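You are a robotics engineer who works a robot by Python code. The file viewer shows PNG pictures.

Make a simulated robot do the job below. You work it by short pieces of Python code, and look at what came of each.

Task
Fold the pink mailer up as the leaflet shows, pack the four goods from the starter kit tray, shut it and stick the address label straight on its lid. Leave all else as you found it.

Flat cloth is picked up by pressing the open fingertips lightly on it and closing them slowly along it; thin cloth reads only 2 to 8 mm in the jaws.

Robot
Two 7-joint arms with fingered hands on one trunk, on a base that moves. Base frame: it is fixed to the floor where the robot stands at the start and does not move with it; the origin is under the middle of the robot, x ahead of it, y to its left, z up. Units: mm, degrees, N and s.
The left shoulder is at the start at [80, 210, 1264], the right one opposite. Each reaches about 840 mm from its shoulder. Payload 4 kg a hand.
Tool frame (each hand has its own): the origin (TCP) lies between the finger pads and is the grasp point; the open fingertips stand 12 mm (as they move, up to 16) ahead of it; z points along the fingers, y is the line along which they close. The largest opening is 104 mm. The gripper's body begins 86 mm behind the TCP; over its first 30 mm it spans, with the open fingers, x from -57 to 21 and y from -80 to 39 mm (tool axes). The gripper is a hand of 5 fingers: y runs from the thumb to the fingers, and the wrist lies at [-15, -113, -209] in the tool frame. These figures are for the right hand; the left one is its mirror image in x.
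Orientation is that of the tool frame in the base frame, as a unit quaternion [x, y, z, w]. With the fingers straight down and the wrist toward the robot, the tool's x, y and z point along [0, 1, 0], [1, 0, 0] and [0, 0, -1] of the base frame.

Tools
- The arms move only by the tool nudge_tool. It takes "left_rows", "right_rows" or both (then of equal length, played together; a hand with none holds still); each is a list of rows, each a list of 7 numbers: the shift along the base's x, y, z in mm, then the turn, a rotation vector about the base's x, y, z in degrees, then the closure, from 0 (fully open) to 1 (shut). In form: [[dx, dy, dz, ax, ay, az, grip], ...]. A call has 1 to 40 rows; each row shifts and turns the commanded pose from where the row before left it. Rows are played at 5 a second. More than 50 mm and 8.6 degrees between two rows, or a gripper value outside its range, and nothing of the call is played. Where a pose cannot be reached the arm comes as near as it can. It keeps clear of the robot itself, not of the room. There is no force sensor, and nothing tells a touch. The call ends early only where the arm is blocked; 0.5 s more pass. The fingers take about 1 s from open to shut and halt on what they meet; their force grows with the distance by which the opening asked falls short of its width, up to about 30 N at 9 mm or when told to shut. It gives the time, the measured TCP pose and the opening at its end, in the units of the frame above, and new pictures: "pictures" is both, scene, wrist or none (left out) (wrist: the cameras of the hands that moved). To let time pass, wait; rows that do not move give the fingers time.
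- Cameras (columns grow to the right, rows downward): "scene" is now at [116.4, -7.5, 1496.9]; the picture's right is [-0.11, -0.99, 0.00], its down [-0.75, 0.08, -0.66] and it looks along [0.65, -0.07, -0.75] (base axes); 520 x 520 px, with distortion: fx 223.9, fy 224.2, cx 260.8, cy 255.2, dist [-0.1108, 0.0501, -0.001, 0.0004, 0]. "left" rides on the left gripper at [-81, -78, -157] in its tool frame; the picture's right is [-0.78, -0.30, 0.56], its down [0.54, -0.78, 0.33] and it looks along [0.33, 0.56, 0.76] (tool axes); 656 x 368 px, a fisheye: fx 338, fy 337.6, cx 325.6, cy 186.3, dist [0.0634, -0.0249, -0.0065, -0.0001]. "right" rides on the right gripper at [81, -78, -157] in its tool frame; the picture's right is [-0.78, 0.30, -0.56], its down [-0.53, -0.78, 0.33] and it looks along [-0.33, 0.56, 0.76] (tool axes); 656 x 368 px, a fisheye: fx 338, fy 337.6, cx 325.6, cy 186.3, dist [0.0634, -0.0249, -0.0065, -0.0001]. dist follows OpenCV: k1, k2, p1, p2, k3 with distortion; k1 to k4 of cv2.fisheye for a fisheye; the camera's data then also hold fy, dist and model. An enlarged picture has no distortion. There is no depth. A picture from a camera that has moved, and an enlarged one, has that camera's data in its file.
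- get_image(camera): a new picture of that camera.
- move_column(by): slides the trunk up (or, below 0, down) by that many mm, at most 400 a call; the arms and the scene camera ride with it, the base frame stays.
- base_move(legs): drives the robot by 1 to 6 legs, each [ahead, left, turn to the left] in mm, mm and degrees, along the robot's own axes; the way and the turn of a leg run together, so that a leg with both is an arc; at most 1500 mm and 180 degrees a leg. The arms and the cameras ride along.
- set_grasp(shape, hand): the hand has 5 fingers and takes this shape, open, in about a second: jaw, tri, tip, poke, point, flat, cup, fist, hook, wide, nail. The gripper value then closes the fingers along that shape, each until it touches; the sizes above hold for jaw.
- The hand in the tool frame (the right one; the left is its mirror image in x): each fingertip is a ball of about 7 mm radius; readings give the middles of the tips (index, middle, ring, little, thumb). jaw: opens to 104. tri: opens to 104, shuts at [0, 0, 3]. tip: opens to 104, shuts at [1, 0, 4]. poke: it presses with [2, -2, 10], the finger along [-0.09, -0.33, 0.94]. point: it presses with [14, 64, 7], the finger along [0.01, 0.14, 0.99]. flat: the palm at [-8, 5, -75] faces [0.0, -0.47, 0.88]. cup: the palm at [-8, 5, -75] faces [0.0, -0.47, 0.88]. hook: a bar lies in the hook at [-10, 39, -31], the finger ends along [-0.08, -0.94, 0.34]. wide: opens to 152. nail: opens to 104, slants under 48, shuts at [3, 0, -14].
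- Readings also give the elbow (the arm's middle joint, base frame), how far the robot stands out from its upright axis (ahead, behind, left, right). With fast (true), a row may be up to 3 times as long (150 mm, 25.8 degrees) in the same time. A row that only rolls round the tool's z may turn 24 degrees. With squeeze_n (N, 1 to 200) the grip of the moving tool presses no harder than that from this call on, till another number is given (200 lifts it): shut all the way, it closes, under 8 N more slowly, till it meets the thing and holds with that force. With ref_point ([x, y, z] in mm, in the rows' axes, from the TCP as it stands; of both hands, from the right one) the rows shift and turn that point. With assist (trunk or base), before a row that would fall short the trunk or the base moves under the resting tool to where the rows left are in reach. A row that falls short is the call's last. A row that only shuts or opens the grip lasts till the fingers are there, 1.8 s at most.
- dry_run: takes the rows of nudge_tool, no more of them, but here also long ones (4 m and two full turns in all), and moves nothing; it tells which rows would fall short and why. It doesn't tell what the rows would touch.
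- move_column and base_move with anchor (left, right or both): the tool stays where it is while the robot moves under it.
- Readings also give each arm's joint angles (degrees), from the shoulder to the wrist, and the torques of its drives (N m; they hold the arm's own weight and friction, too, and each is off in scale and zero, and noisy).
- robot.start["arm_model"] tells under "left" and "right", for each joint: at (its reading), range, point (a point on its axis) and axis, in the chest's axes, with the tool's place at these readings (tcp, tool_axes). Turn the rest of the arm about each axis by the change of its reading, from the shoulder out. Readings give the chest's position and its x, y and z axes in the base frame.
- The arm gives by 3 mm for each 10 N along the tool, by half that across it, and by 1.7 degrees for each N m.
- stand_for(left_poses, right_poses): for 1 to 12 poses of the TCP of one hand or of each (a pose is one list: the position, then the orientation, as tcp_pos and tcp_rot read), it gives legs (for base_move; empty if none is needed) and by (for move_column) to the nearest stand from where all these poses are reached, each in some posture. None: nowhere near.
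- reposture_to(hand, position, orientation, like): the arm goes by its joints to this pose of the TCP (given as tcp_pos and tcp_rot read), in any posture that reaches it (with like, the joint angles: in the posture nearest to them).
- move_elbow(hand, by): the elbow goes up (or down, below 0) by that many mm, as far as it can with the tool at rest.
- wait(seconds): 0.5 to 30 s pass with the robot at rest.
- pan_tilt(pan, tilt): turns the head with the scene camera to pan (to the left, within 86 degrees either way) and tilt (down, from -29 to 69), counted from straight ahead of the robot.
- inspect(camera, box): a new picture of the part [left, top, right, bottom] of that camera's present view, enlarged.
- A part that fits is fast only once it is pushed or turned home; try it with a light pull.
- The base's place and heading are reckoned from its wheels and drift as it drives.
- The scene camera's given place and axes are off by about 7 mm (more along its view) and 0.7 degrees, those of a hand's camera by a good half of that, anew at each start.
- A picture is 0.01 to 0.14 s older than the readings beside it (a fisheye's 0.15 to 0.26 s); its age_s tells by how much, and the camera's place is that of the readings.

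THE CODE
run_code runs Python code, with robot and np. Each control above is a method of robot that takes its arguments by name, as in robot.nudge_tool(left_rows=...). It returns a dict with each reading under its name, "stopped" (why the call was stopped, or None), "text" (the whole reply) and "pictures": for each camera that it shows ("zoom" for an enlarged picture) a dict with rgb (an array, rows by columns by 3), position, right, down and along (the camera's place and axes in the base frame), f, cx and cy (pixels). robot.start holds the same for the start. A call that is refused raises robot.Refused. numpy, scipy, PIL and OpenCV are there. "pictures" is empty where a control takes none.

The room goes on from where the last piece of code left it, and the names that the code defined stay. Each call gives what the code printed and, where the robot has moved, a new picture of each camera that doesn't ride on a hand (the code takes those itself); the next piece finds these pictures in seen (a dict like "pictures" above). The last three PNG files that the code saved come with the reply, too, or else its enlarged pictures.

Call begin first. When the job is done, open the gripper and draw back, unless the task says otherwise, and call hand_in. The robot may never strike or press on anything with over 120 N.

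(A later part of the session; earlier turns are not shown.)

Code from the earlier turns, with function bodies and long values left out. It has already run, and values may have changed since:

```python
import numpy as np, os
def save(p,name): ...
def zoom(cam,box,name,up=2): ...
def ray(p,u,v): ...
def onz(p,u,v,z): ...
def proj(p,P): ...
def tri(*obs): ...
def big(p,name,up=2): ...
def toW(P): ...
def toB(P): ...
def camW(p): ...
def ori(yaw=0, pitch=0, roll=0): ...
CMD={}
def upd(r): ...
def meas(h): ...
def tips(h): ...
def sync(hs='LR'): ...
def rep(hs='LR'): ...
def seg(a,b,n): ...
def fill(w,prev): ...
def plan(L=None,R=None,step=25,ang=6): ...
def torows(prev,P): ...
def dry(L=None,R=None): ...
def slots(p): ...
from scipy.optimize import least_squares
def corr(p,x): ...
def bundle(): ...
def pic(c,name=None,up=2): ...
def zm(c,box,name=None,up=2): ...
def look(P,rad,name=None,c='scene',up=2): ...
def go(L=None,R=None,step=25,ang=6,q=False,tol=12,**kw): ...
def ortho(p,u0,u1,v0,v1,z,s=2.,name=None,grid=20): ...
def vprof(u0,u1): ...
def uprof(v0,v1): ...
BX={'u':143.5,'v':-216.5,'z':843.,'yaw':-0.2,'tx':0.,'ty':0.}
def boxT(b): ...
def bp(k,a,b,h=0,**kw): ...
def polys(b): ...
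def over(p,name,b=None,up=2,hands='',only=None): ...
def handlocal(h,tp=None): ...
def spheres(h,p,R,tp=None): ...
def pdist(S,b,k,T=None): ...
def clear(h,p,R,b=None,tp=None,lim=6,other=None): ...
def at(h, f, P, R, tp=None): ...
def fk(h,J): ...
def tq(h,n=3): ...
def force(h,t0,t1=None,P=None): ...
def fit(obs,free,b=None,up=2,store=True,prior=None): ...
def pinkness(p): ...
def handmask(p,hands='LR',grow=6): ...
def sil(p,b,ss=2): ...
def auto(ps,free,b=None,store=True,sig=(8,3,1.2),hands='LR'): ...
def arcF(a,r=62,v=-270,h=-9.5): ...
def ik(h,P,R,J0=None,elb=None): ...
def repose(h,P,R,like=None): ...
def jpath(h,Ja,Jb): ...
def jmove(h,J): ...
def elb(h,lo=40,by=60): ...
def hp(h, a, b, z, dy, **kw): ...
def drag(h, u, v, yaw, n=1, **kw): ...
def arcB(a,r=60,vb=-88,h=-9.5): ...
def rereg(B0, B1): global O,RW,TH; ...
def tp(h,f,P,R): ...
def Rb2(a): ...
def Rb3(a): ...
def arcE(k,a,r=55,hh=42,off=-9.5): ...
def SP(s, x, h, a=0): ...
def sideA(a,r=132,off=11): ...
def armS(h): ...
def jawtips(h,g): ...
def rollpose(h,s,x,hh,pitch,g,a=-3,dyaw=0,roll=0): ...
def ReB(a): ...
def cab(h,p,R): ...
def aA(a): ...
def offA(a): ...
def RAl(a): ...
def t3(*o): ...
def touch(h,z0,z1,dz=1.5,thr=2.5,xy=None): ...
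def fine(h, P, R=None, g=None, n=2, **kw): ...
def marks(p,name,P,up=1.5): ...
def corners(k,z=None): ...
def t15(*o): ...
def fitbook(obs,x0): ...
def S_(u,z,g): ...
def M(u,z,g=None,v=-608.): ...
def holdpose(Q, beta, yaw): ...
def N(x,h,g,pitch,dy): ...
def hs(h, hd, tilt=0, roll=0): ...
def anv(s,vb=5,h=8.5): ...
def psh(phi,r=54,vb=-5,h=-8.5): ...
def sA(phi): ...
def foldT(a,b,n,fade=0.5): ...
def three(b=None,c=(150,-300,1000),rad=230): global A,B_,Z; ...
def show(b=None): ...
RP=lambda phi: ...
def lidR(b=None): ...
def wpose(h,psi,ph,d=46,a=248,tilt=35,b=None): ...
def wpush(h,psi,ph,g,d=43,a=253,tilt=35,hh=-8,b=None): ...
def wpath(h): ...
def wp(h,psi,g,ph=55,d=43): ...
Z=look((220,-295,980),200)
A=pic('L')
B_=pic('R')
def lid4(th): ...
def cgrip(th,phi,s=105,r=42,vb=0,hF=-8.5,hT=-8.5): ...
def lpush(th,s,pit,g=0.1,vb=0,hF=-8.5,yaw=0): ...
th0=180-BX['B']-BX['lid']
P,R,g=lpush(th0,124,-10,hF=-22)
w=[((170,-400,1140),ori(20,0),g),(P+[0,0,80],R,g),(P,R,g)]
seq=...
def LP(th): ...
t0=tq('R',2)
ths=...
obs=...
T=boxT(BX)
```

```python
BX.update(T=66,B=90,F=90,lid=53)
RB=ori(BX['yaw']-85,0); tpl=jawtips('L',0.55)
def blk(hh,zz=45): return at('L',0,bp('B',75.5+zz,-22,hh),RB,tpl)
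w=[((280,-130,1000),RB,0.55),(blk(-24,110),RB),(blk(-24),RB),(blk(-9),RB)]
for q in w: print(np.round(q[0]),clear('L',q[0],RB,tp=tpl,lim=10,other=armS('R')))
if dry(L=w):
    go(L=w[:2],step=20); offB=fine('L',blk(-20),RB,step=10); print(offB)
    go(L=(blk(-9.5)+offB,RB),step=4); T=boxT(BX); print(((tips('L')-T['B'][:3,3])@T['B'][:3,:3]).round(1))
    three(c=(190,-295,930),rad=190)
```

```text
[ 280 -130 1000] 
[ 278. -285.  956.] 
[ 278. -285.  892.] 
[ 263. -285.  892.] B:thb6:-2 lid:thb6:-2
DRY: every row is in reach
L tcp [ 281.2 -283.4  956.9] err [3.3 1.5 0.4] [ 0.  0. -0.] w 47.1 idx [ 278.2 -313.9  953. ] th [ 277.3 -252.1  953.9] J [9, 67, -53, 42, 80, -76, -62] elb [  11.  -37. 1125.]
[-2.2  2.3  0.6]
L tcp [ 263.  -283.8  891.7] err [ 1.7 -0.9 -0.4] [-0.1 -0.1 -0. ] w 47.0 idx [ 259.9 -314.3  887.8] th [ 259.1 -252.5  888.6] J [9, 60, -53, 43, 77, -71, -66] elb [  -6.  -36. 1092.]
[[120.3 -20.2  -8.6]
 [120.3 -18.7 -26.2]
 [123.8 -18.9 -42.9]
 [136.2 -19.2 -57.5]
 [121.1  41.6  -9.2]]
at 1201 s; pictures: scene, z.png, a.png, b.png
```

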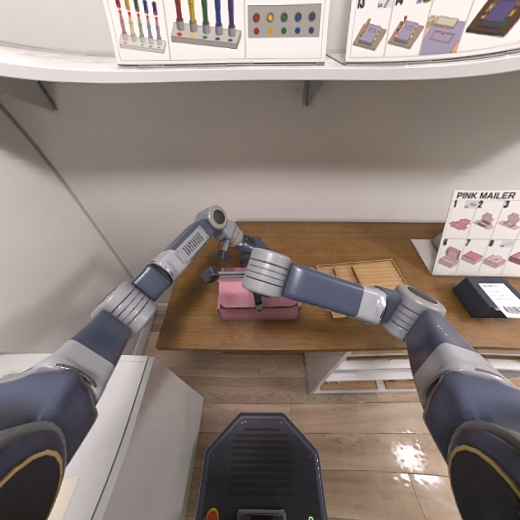

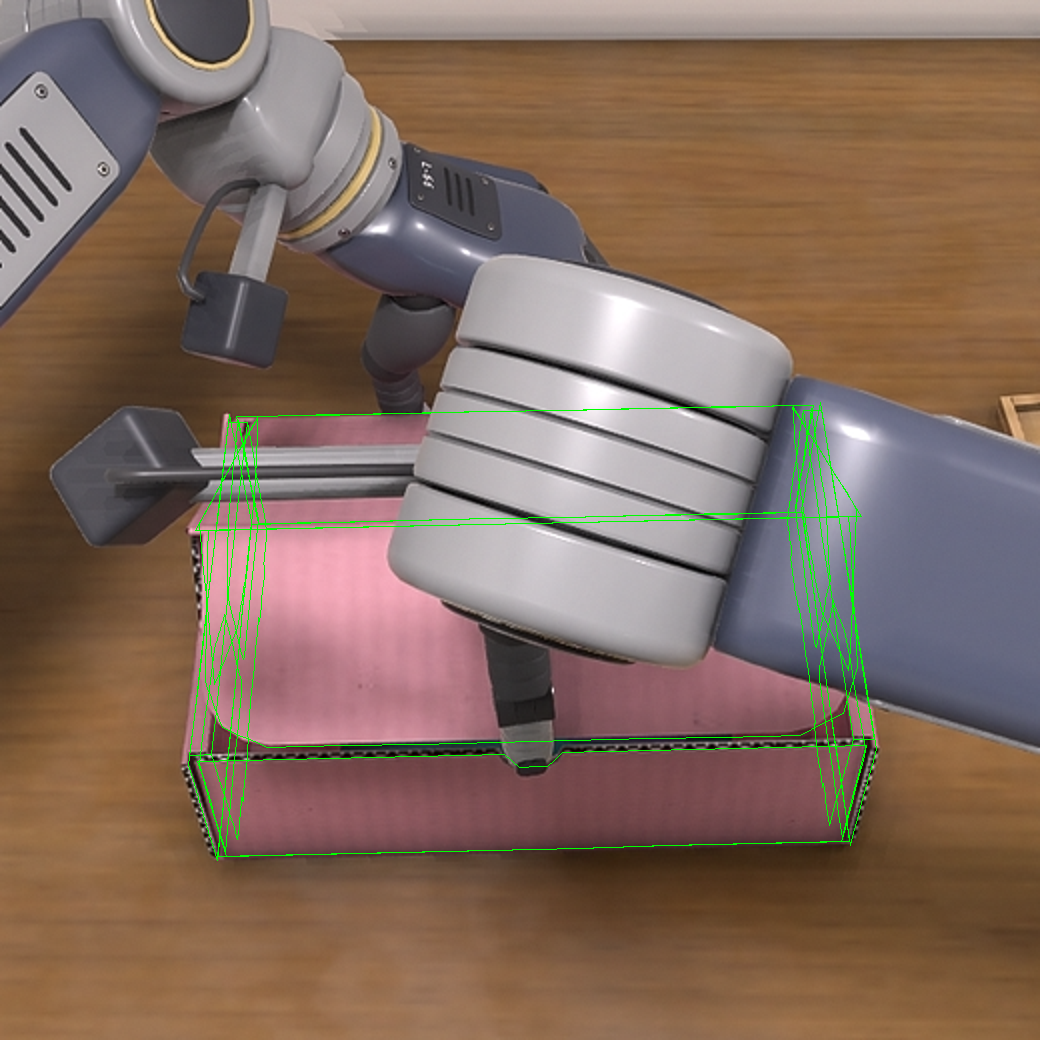

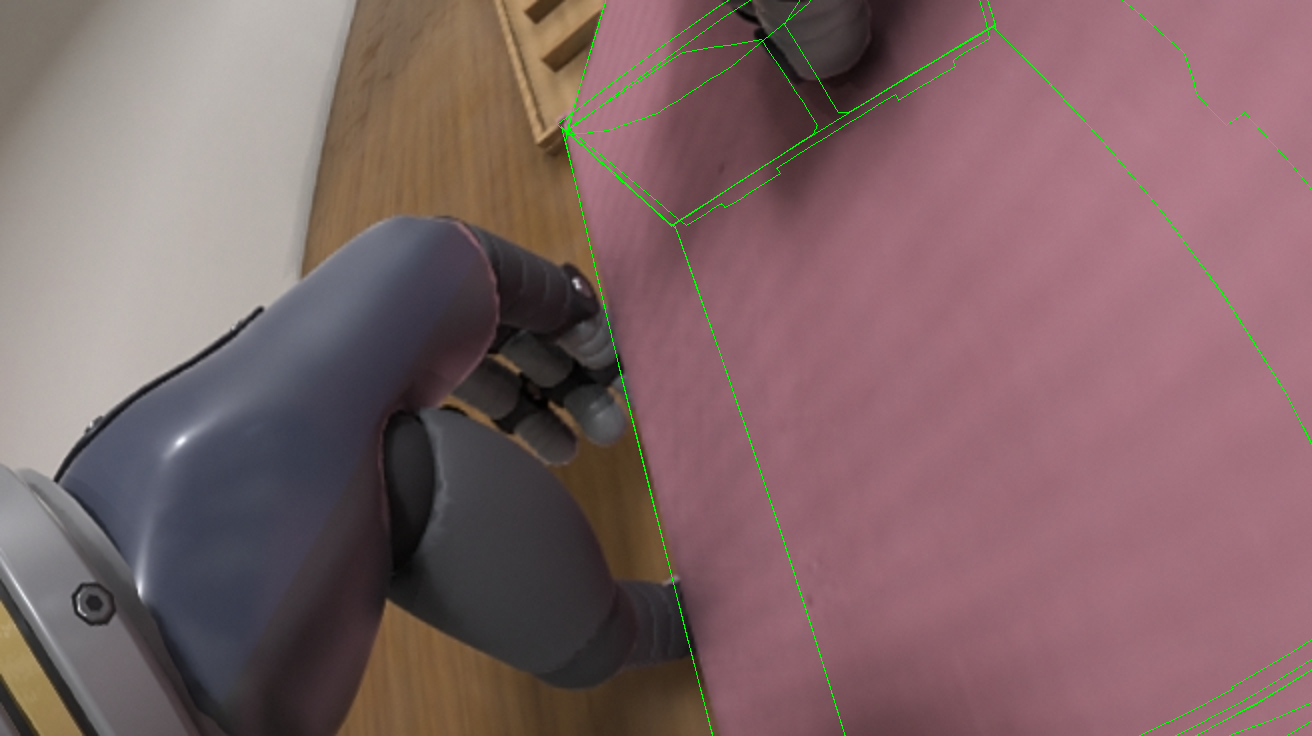

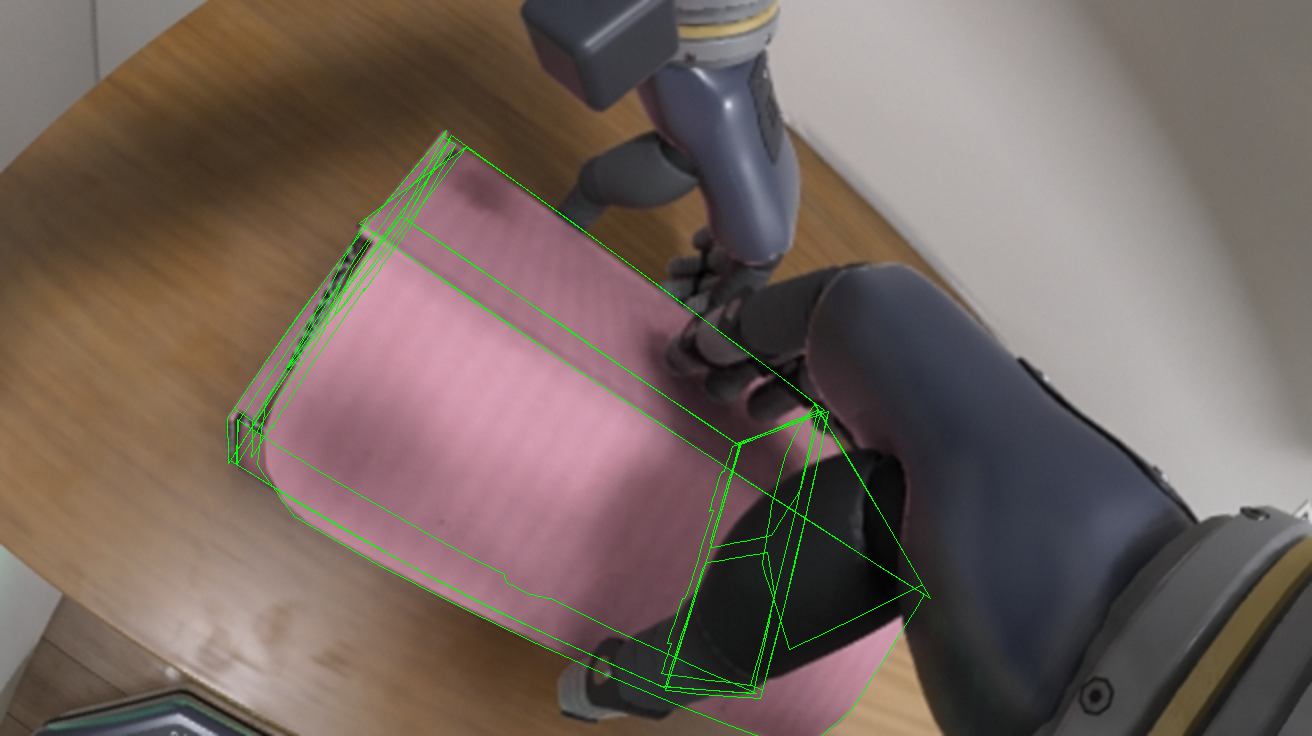

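```python
oR=CMD['R'][0]-meas('R')[0]; print(oR); oR=np.array([0.5,0.9,-0.5])
def CG(th,phi,**k): 
    P,R,g=cgrip(th,phi,s=102,**k); return (P+oR,R,g)
print(CMD['R'][0],CG(37,40)[0],CG(37,40)[2])
seq=[CG(37,40,hT=-22),CG(37,50,hT=-14),CG(37,60),CG(36.5,68),CG(36,76),CG(35.5,84),CG(35,92),CG(34.5,100),CG(34,107)]
print([round(s[2],2) for s in seq])
print(clear('R',*seq[-1][:2],b={'lid':lid4(34),'T':107},tp=jawtips('R',seq[-1][2]),other=armS('L')))
if dry(R=seq+[CG(20,107)]):
    go(R=seq,step=5,ang=3)
    three({'lid':lid4(34),'T':107},c=(170,-295,930),rad=190)
```

```text
[ 1.2  2.  -0.6]
[ 122.  -296.2  986.3] [ 134.3 -296.1 1000. ] 0.2925614269769998
[0.24, 0.28, 0.33, 0.35, 0.37, 0.4, 0.44, 0.47, 0.51]
lid:mid8:0 T:thb8:0
DRY: every row is in reach
R tcp [ 135.  -297.7  974.2] err [-4.4 -1.7  1.3] [-0.   0.2  0.5] w 51.4 idx [ 165.7 -290.3  979.1] th [ 104.4 -299.1  961.5] J [20, 54, -92, 110, 1, -92, 80] elb [ -33. -611. 1081.]
at 1208 s; pictures: scene, z.png, a.png, b.png
```

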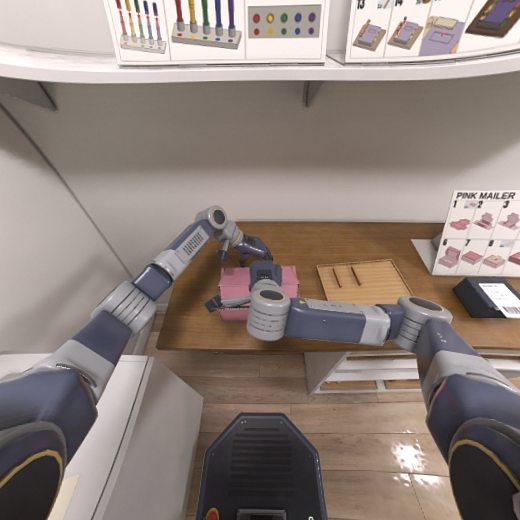

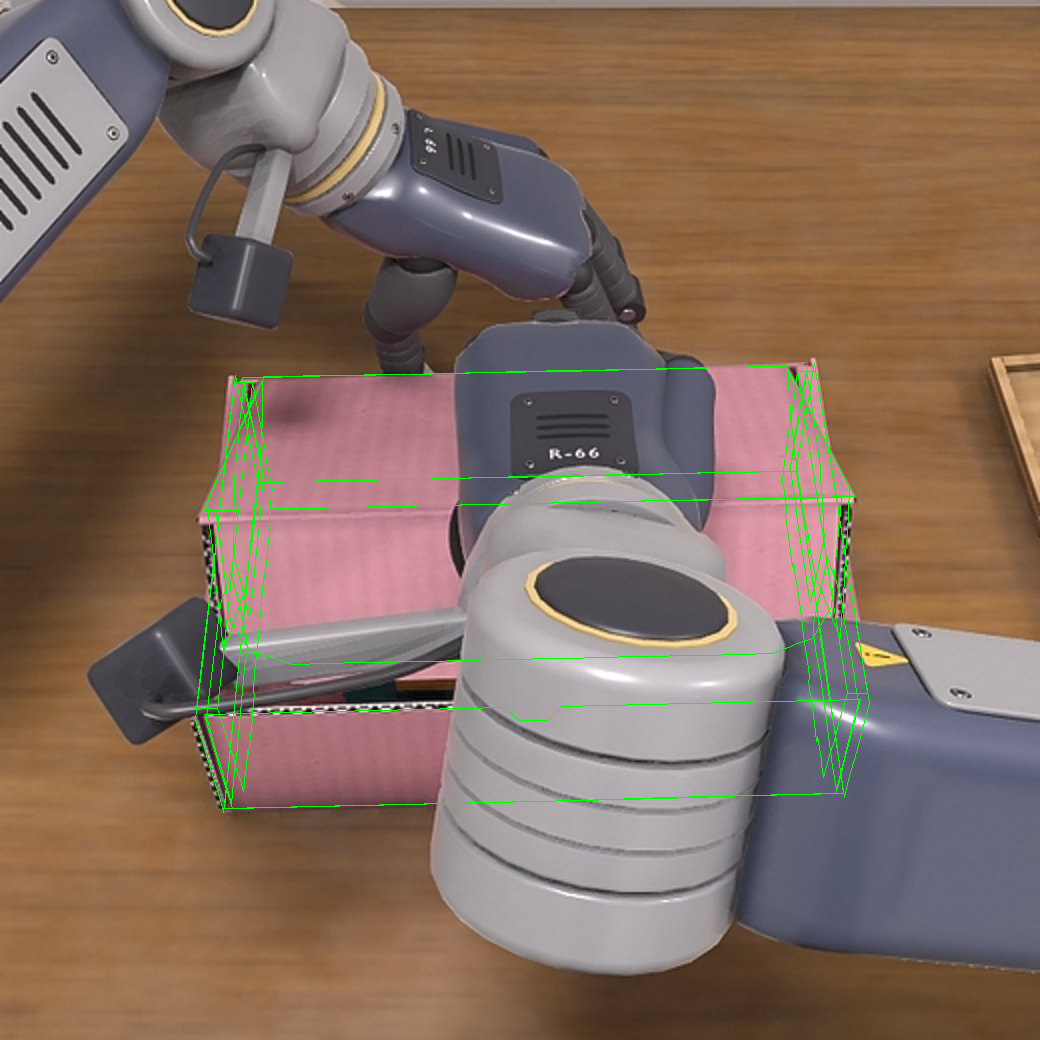

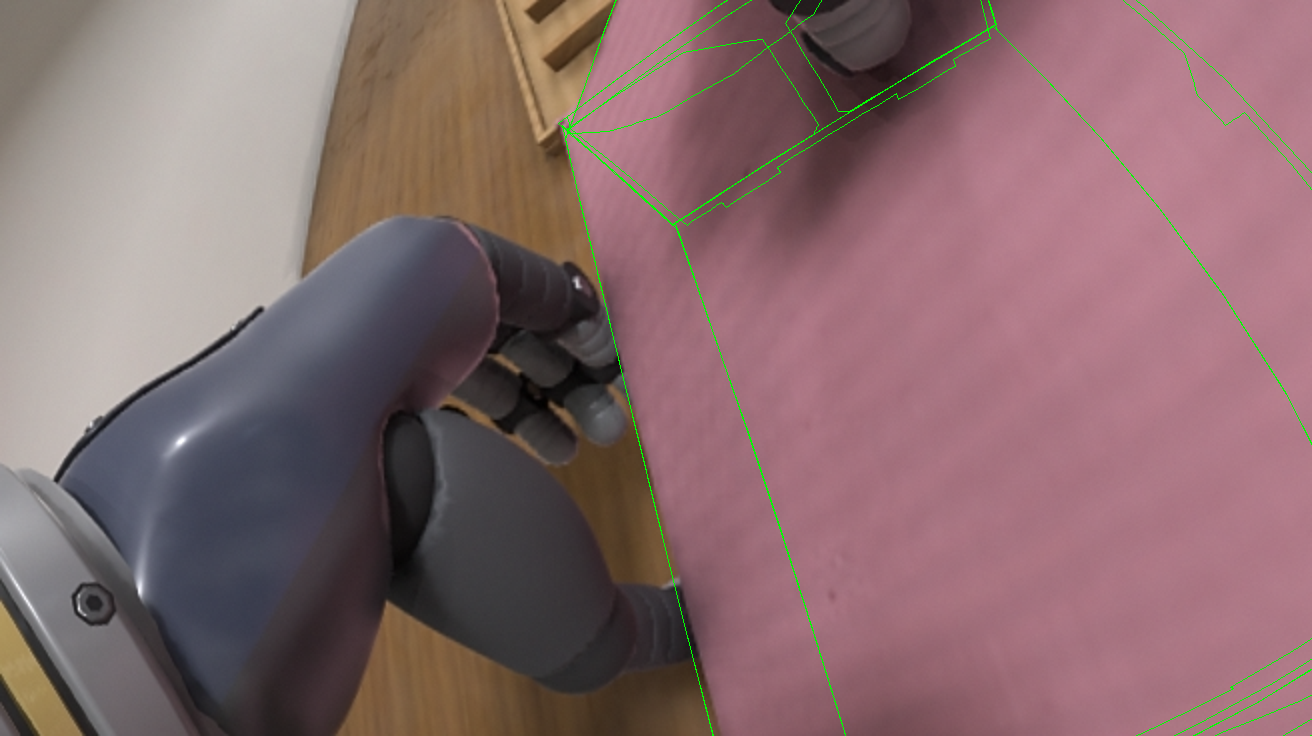

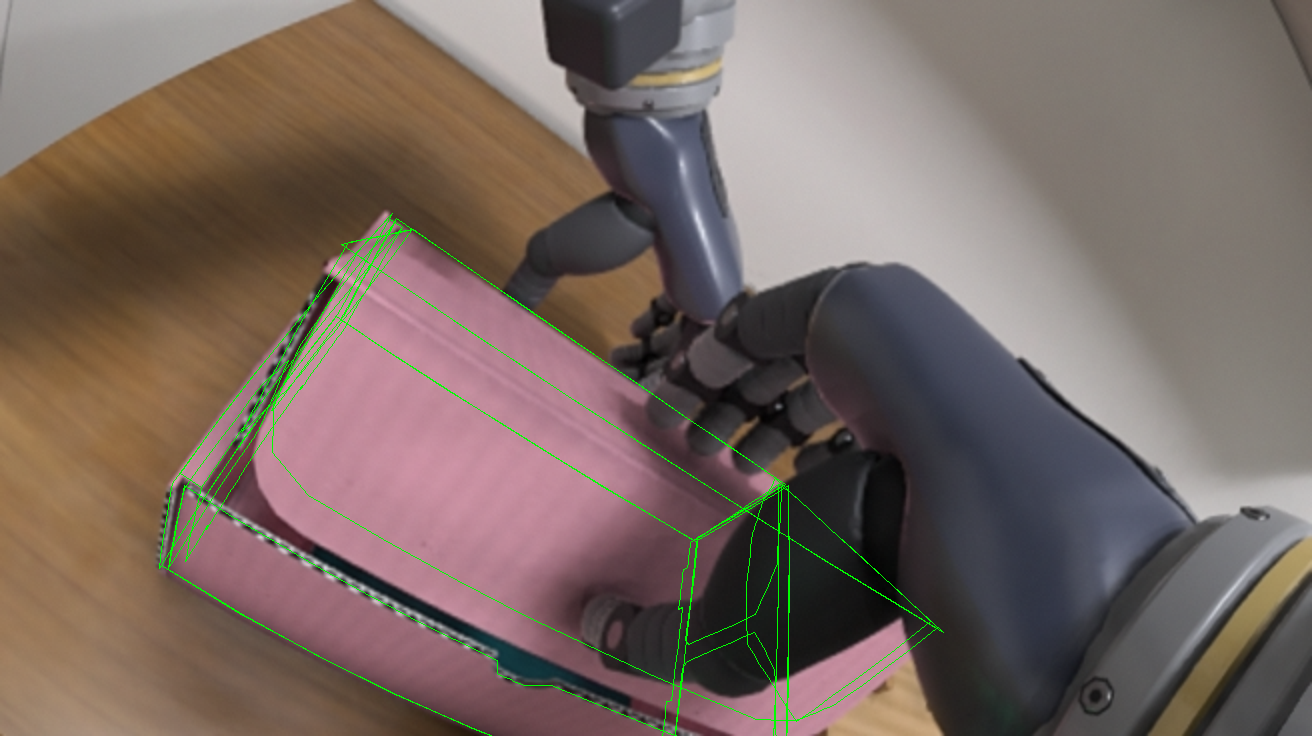

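```python
def fitl(lines,free,b=None,up=2):
    b=dict(b or BX)
    def res(x):
        bb={**b,**dict(zip(free,x))}; T=boxT(bb); r=[]
        for p,k,a,hh,u,v in lines:
            q=proj(p,np.array([(T[k]@np.array([a,c,hh,1.]))[:3] for c in np.linspace(-115,115,231)])); w=np.array([u,v])/up-.5
            i=np.clip(np.linalg.norm(q-w,axis=1).argmin(),1,229); t=q[i+1]-q[i-1]; t/=np.linalg.norm(t); r.append(t[0]*(w-q[i])[1]-t[1]*(w-q[i])[0])
        return np.r_[r,(x-np.array([b[k] for k in free]))*0.02]
    s=least_squares(res,[b[k] for k in free],diff_step=1e-3); b.update(zip(free,map(float,s.x))); print({k:round(b[k],1) for k in free},res(s.x)[:len(lines)].round(1)); return b
lines=[(Z,'T',363.5,-1,400,680),(Z,'T',363.5,-1,450,679),(B_,'T',363.5,-1,315,547),(B_,'T',363.5,-1,560,667),(Z,'lid',295.5,0,300,518),(Z,'lid',295.5,0,780,502),(B_,'lid',295.5,0,329,267),(B_,'lid',295.5,0,520,383),
(Z,'F',-148.5,0,300,712),(B_,'F',-148.5,0,300,551),(B_,'F',-148.5,0,450,630),(Z,'F',-75.5,-1.5,330,807),(Z,'lid',148.5,0,330,377),(Z,'lid',148.5,0,760,366),(B_,'lid',148.5,0,470,268)]
b=fitl(lines,['u','lid','T','F','B'],{**BX,'lid':58,'T':100})
hinge=bp('lid',148.5,0,0,**b); tipT=bp('T',363.5,0,-1.5,**b); Ft=bp('F',-148.5,0,1.5,**b); print(hinge,tipT,Ft,np.linalg.norm(tipT-hinge),np.linalg.norm(Ft-hinge))
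T=boxT(b); print(((tips('R')[4]-T['T'][:3,3])@T['T'][:3,:3]).round(1),((tips('R')[1]-T['lid'][:3,3])@T['lid'][:3,:3]).round(1))
```

```text
{'u': 176.5, 'lid': 57.1, 'T': 99.5, 'F': 90.3, 'B': 90.5} [ 3.6  3.6 -4.3 -1.2  0.9  3.7 -4.   0.8 -1.6  0.2  1.1 -0.  -1.   0.   0.1]
[ 251.3 -294.3  916. ] [  99.3 -297.8  932.6] [ 102.9 -297.7  916. ] 152.91757500755327 148.4786008529816
[335.3  -1.   -9.8] [252.6 -11.4  -9.8]
at 1208 s; pictures: none, as the robot has not moved
```

```python
BX.update(u=176.3)
oR=np.array([1.0,0.9,-0.5])
go(R=[CG(33.5,111),CG(33,115)],step=4,ang=3)
three({'lid':lid4(32),'T':107},c=(130,-295,920),rad=150)
Z2=zm('R',[60,200,300,368],'a.png',up=1.5)
```

```text
R tcp [ 138.4 -298.4  970.6] err [-4.  -2.4  1. ] [ 0.2  0.2 -0. ] w 48.0 idx [ 167.6 -292.1  978.3] th [ 107.8 -298.9  954.9] J [20, 54, -97, 110, -6, -91, 84] elb [ -35. -614. 1077.]
at 1210 s; pictures: scene, z.png, b.png, a.png
```

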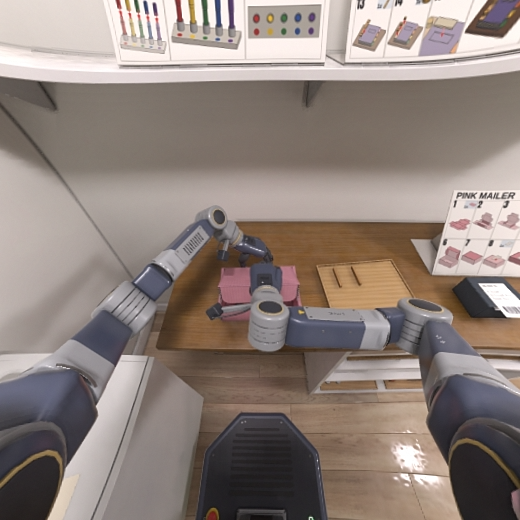

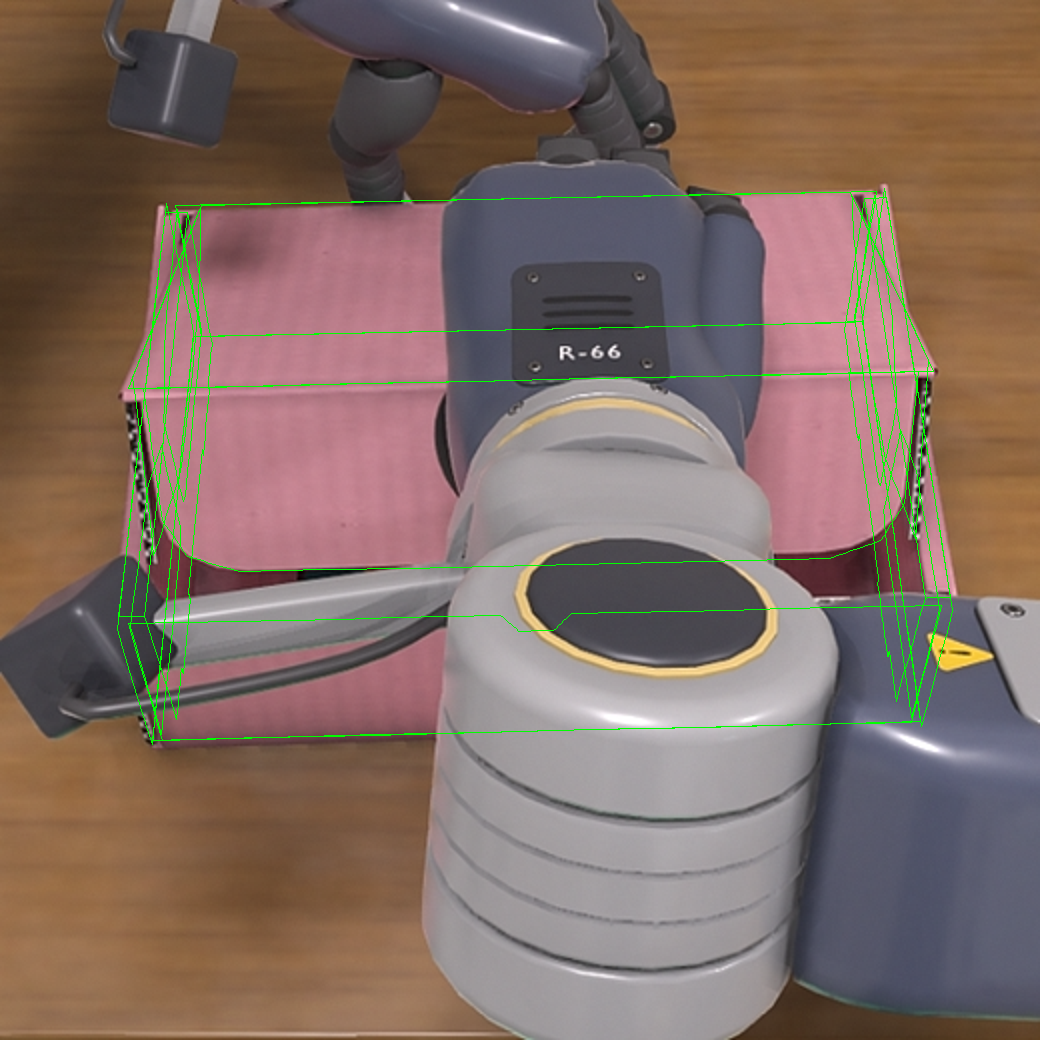

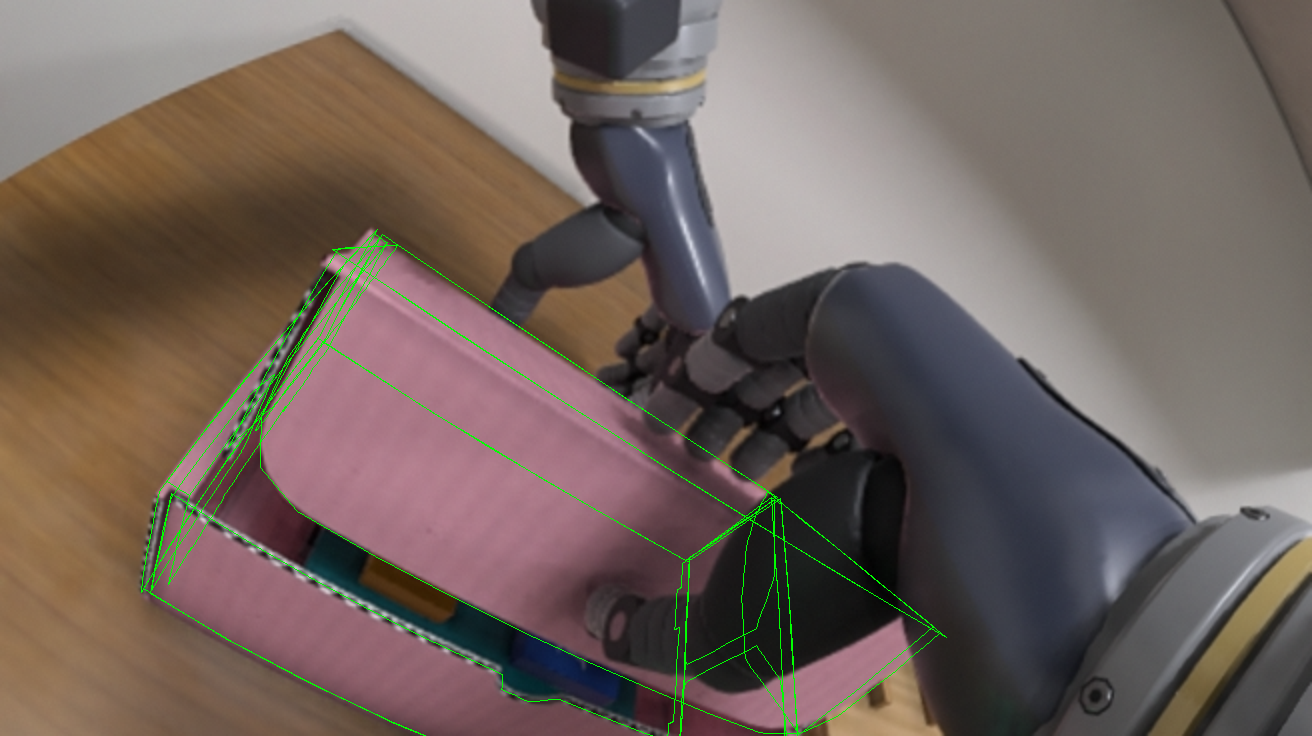

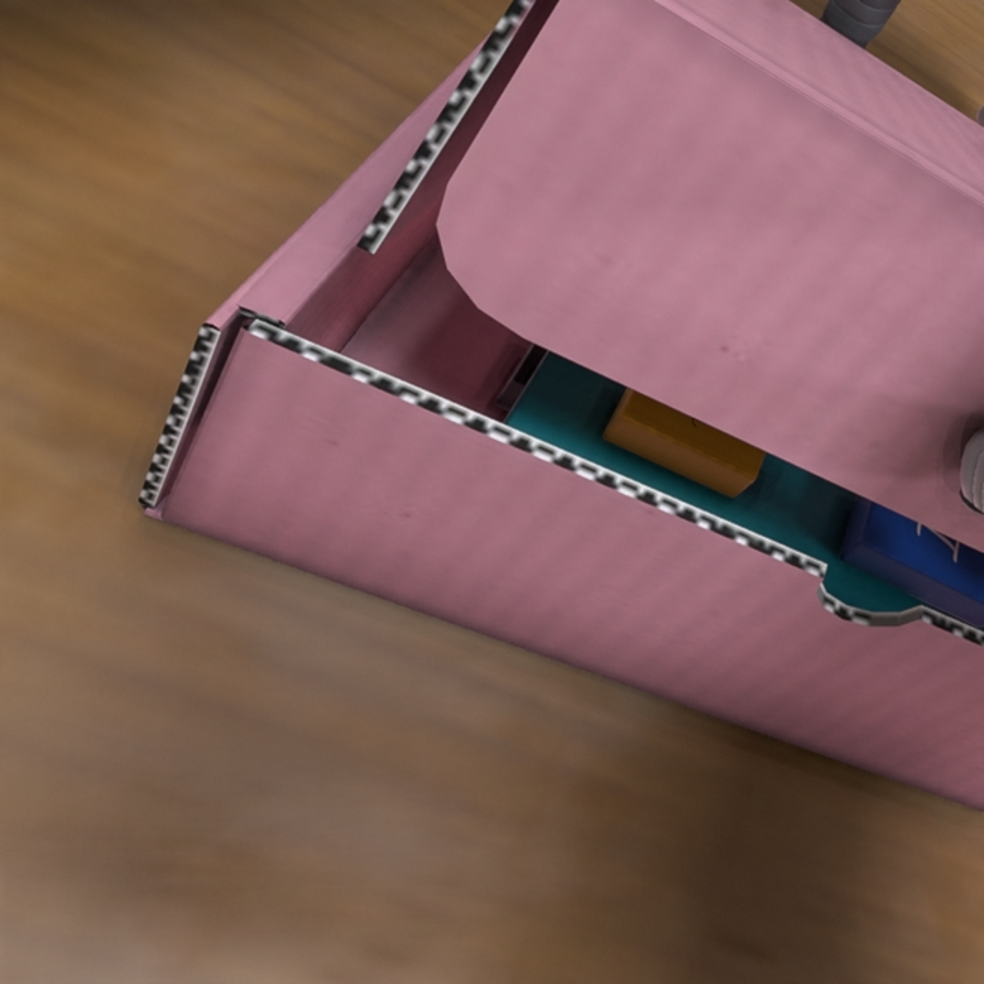

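```python
t0=tq('R',1)
go(R=[CG(t,115) for t in (30.5,28,26)],step=4,ang=3,q=True); print(force('R',t0,tq('R',1)).round(1))
go(R=[CG(t,114) for t in (24,22,20.5)],step=4,ang=3); print(force('R',t0,tq('R',1)).round(1))
three({'lid':lid4(19.5),'T':105},c=(150,-295,920),rad=170)
Z2=zm('R',[40,200,280,368],'a.png',up=1.5)
```

```text
[ 3.8  0.3 -1.1]
R tcp [ 130.8 -298.   945.6] err [-2.1 -1.9  1.1] [-0.3  0.2  0.1] w 48.2 idx [ 159.  -291.4  960. ] th [ 106.6 -298.7  925.3] J [22, 50, -112, 107, -26, -91, 95] elb [ -45. -616. 1068.]
[ 5.2  0.9 -1.2]
at 1216 s; pictures: scene, z.png, b.png, a.png
```

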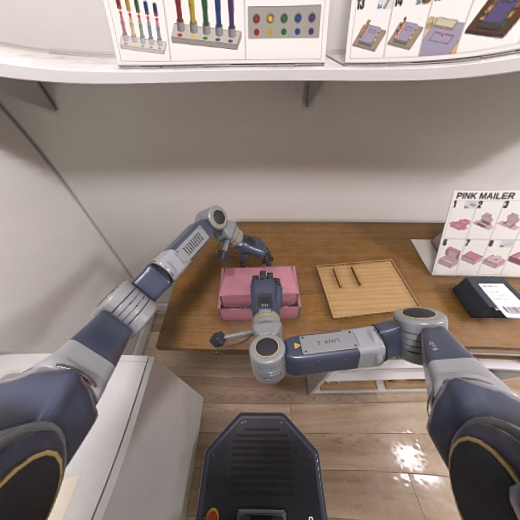

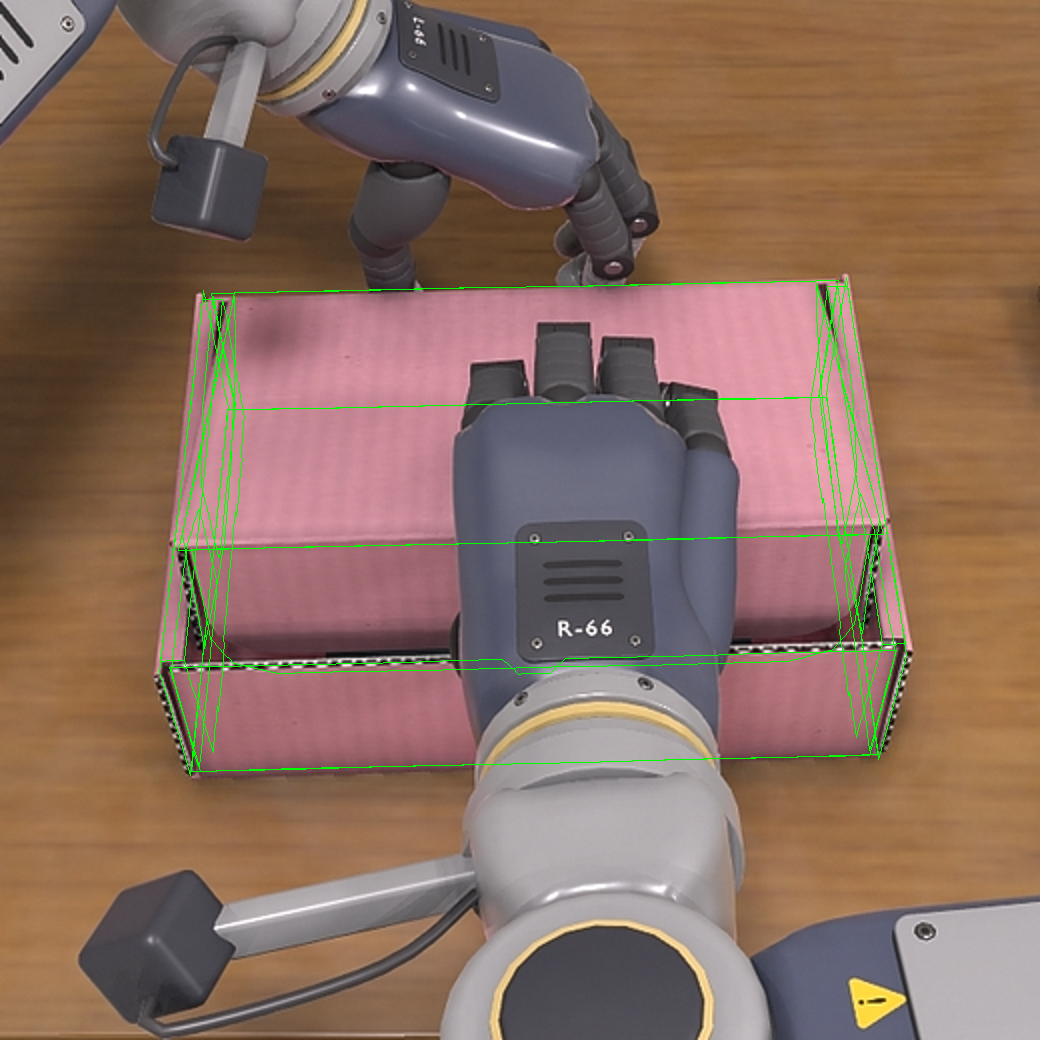

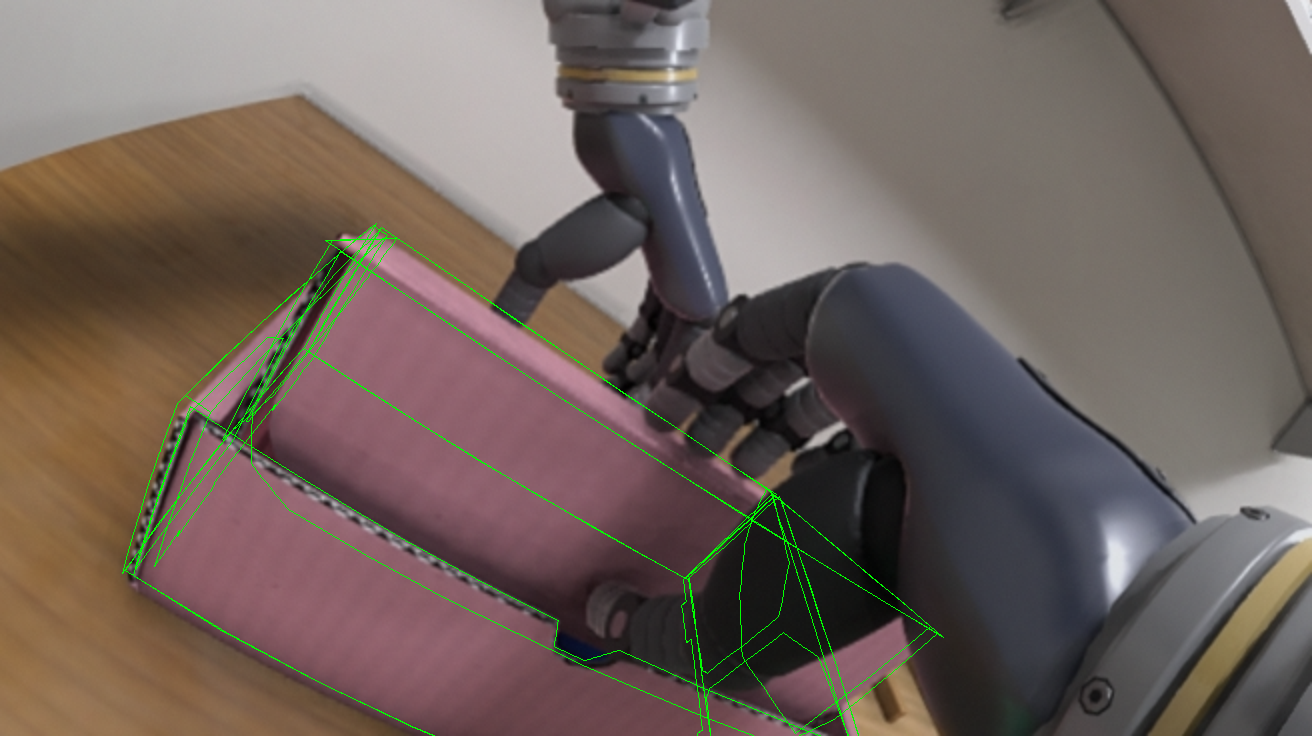

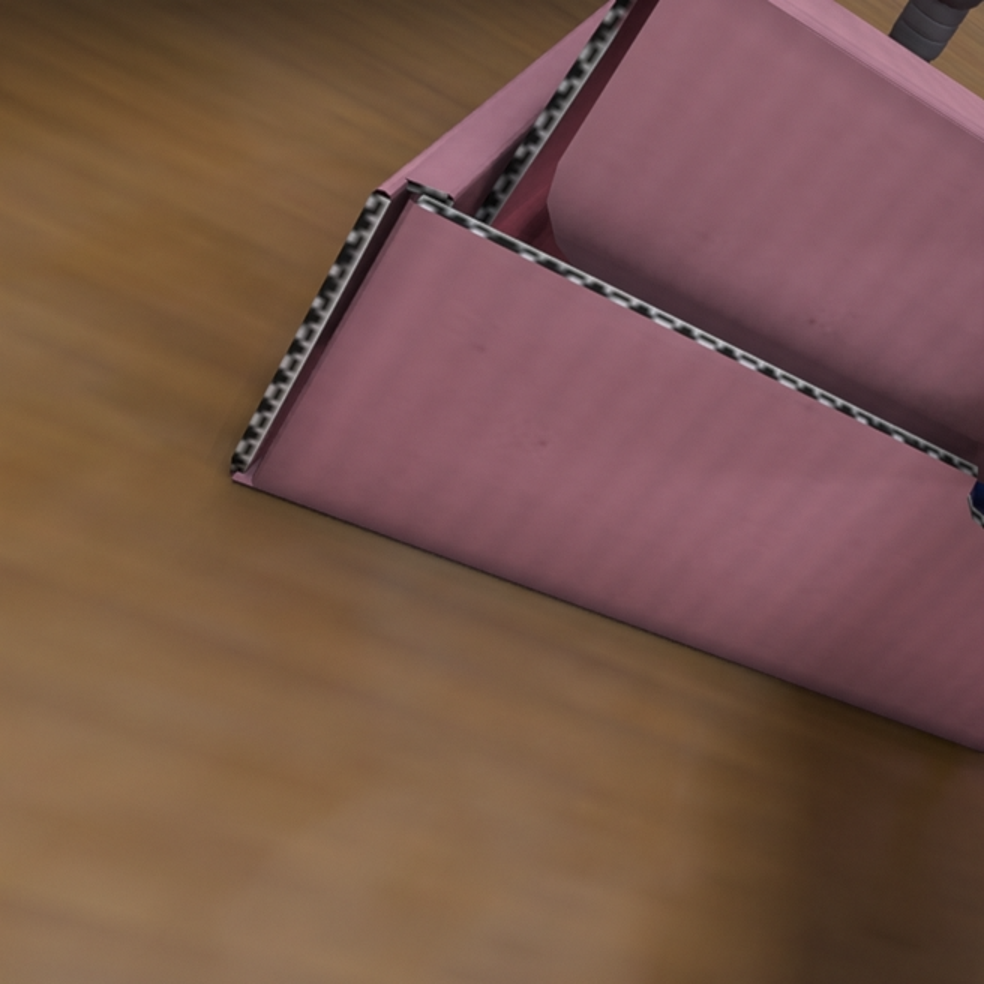

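```python
go(R=[CG(20.5,104),CG(20,94),CG(20,82),CG(20,68,hT=-12)],step=5,ang=3)
def LP2(th,s=104,pit=8,g=0.2,hF=-8.5):
    P,R,g=lpush(th,s,pit,g,hF=hF); return (P+oR,R,g)
go(R=[LP2(20,102,12,0.28),LP2(19,103,8,0.2)],step=5,ang=3); t0=tq('R',2)
for ths in ((16,13),(10,8),(6,4)):
    go(R=[LP2(t) for t in ths],step=5,q=True); F=force('R',t0,tq('R',1)); print(ths,F.round(1),tips('R')[1].round(1))
    if F[2]>9: break
three({'lid':lid4(ths[-1]+0.5),'T':90},c=(170,-295,910),rad=170)
```

```text
R tcp [ 116.8 -298.9  954.9] err [-1.4 -2.4  1.3] [-0.3  0.1 -0.1] w 70.5 idx [ 160.  -292.5  959.1] th [  74.8 -299.8  943.7] J [19, 53, -91, 109, 6, -94, 79] elb [ -36. -608. 1074.]
R tcp [ 107.4 -299.1  955.8] err [-2.2 -2.1  1.7] [ 0.1 -0.1  0.4] w 85.6 idx [ 157.3 -291.1  958.7] th [  57.5 -299.7  945.3] J [20, 52, -90, 110, 9, -95, 78] elb [ -40. -609. 1073.]
(16, 13) [-0.2  0.5 -0.9] [ 151.8 -309.   949.2]
(10, 8) [-0.3  0.4  0.3] [ 148.9 -309.8  939.5]
(6, 4) [-0.1 -0.4  1.1] [ 148.9 -309.3  932.9]
at 1226 s; pictures: scene, z.png, a.png, b.png
```

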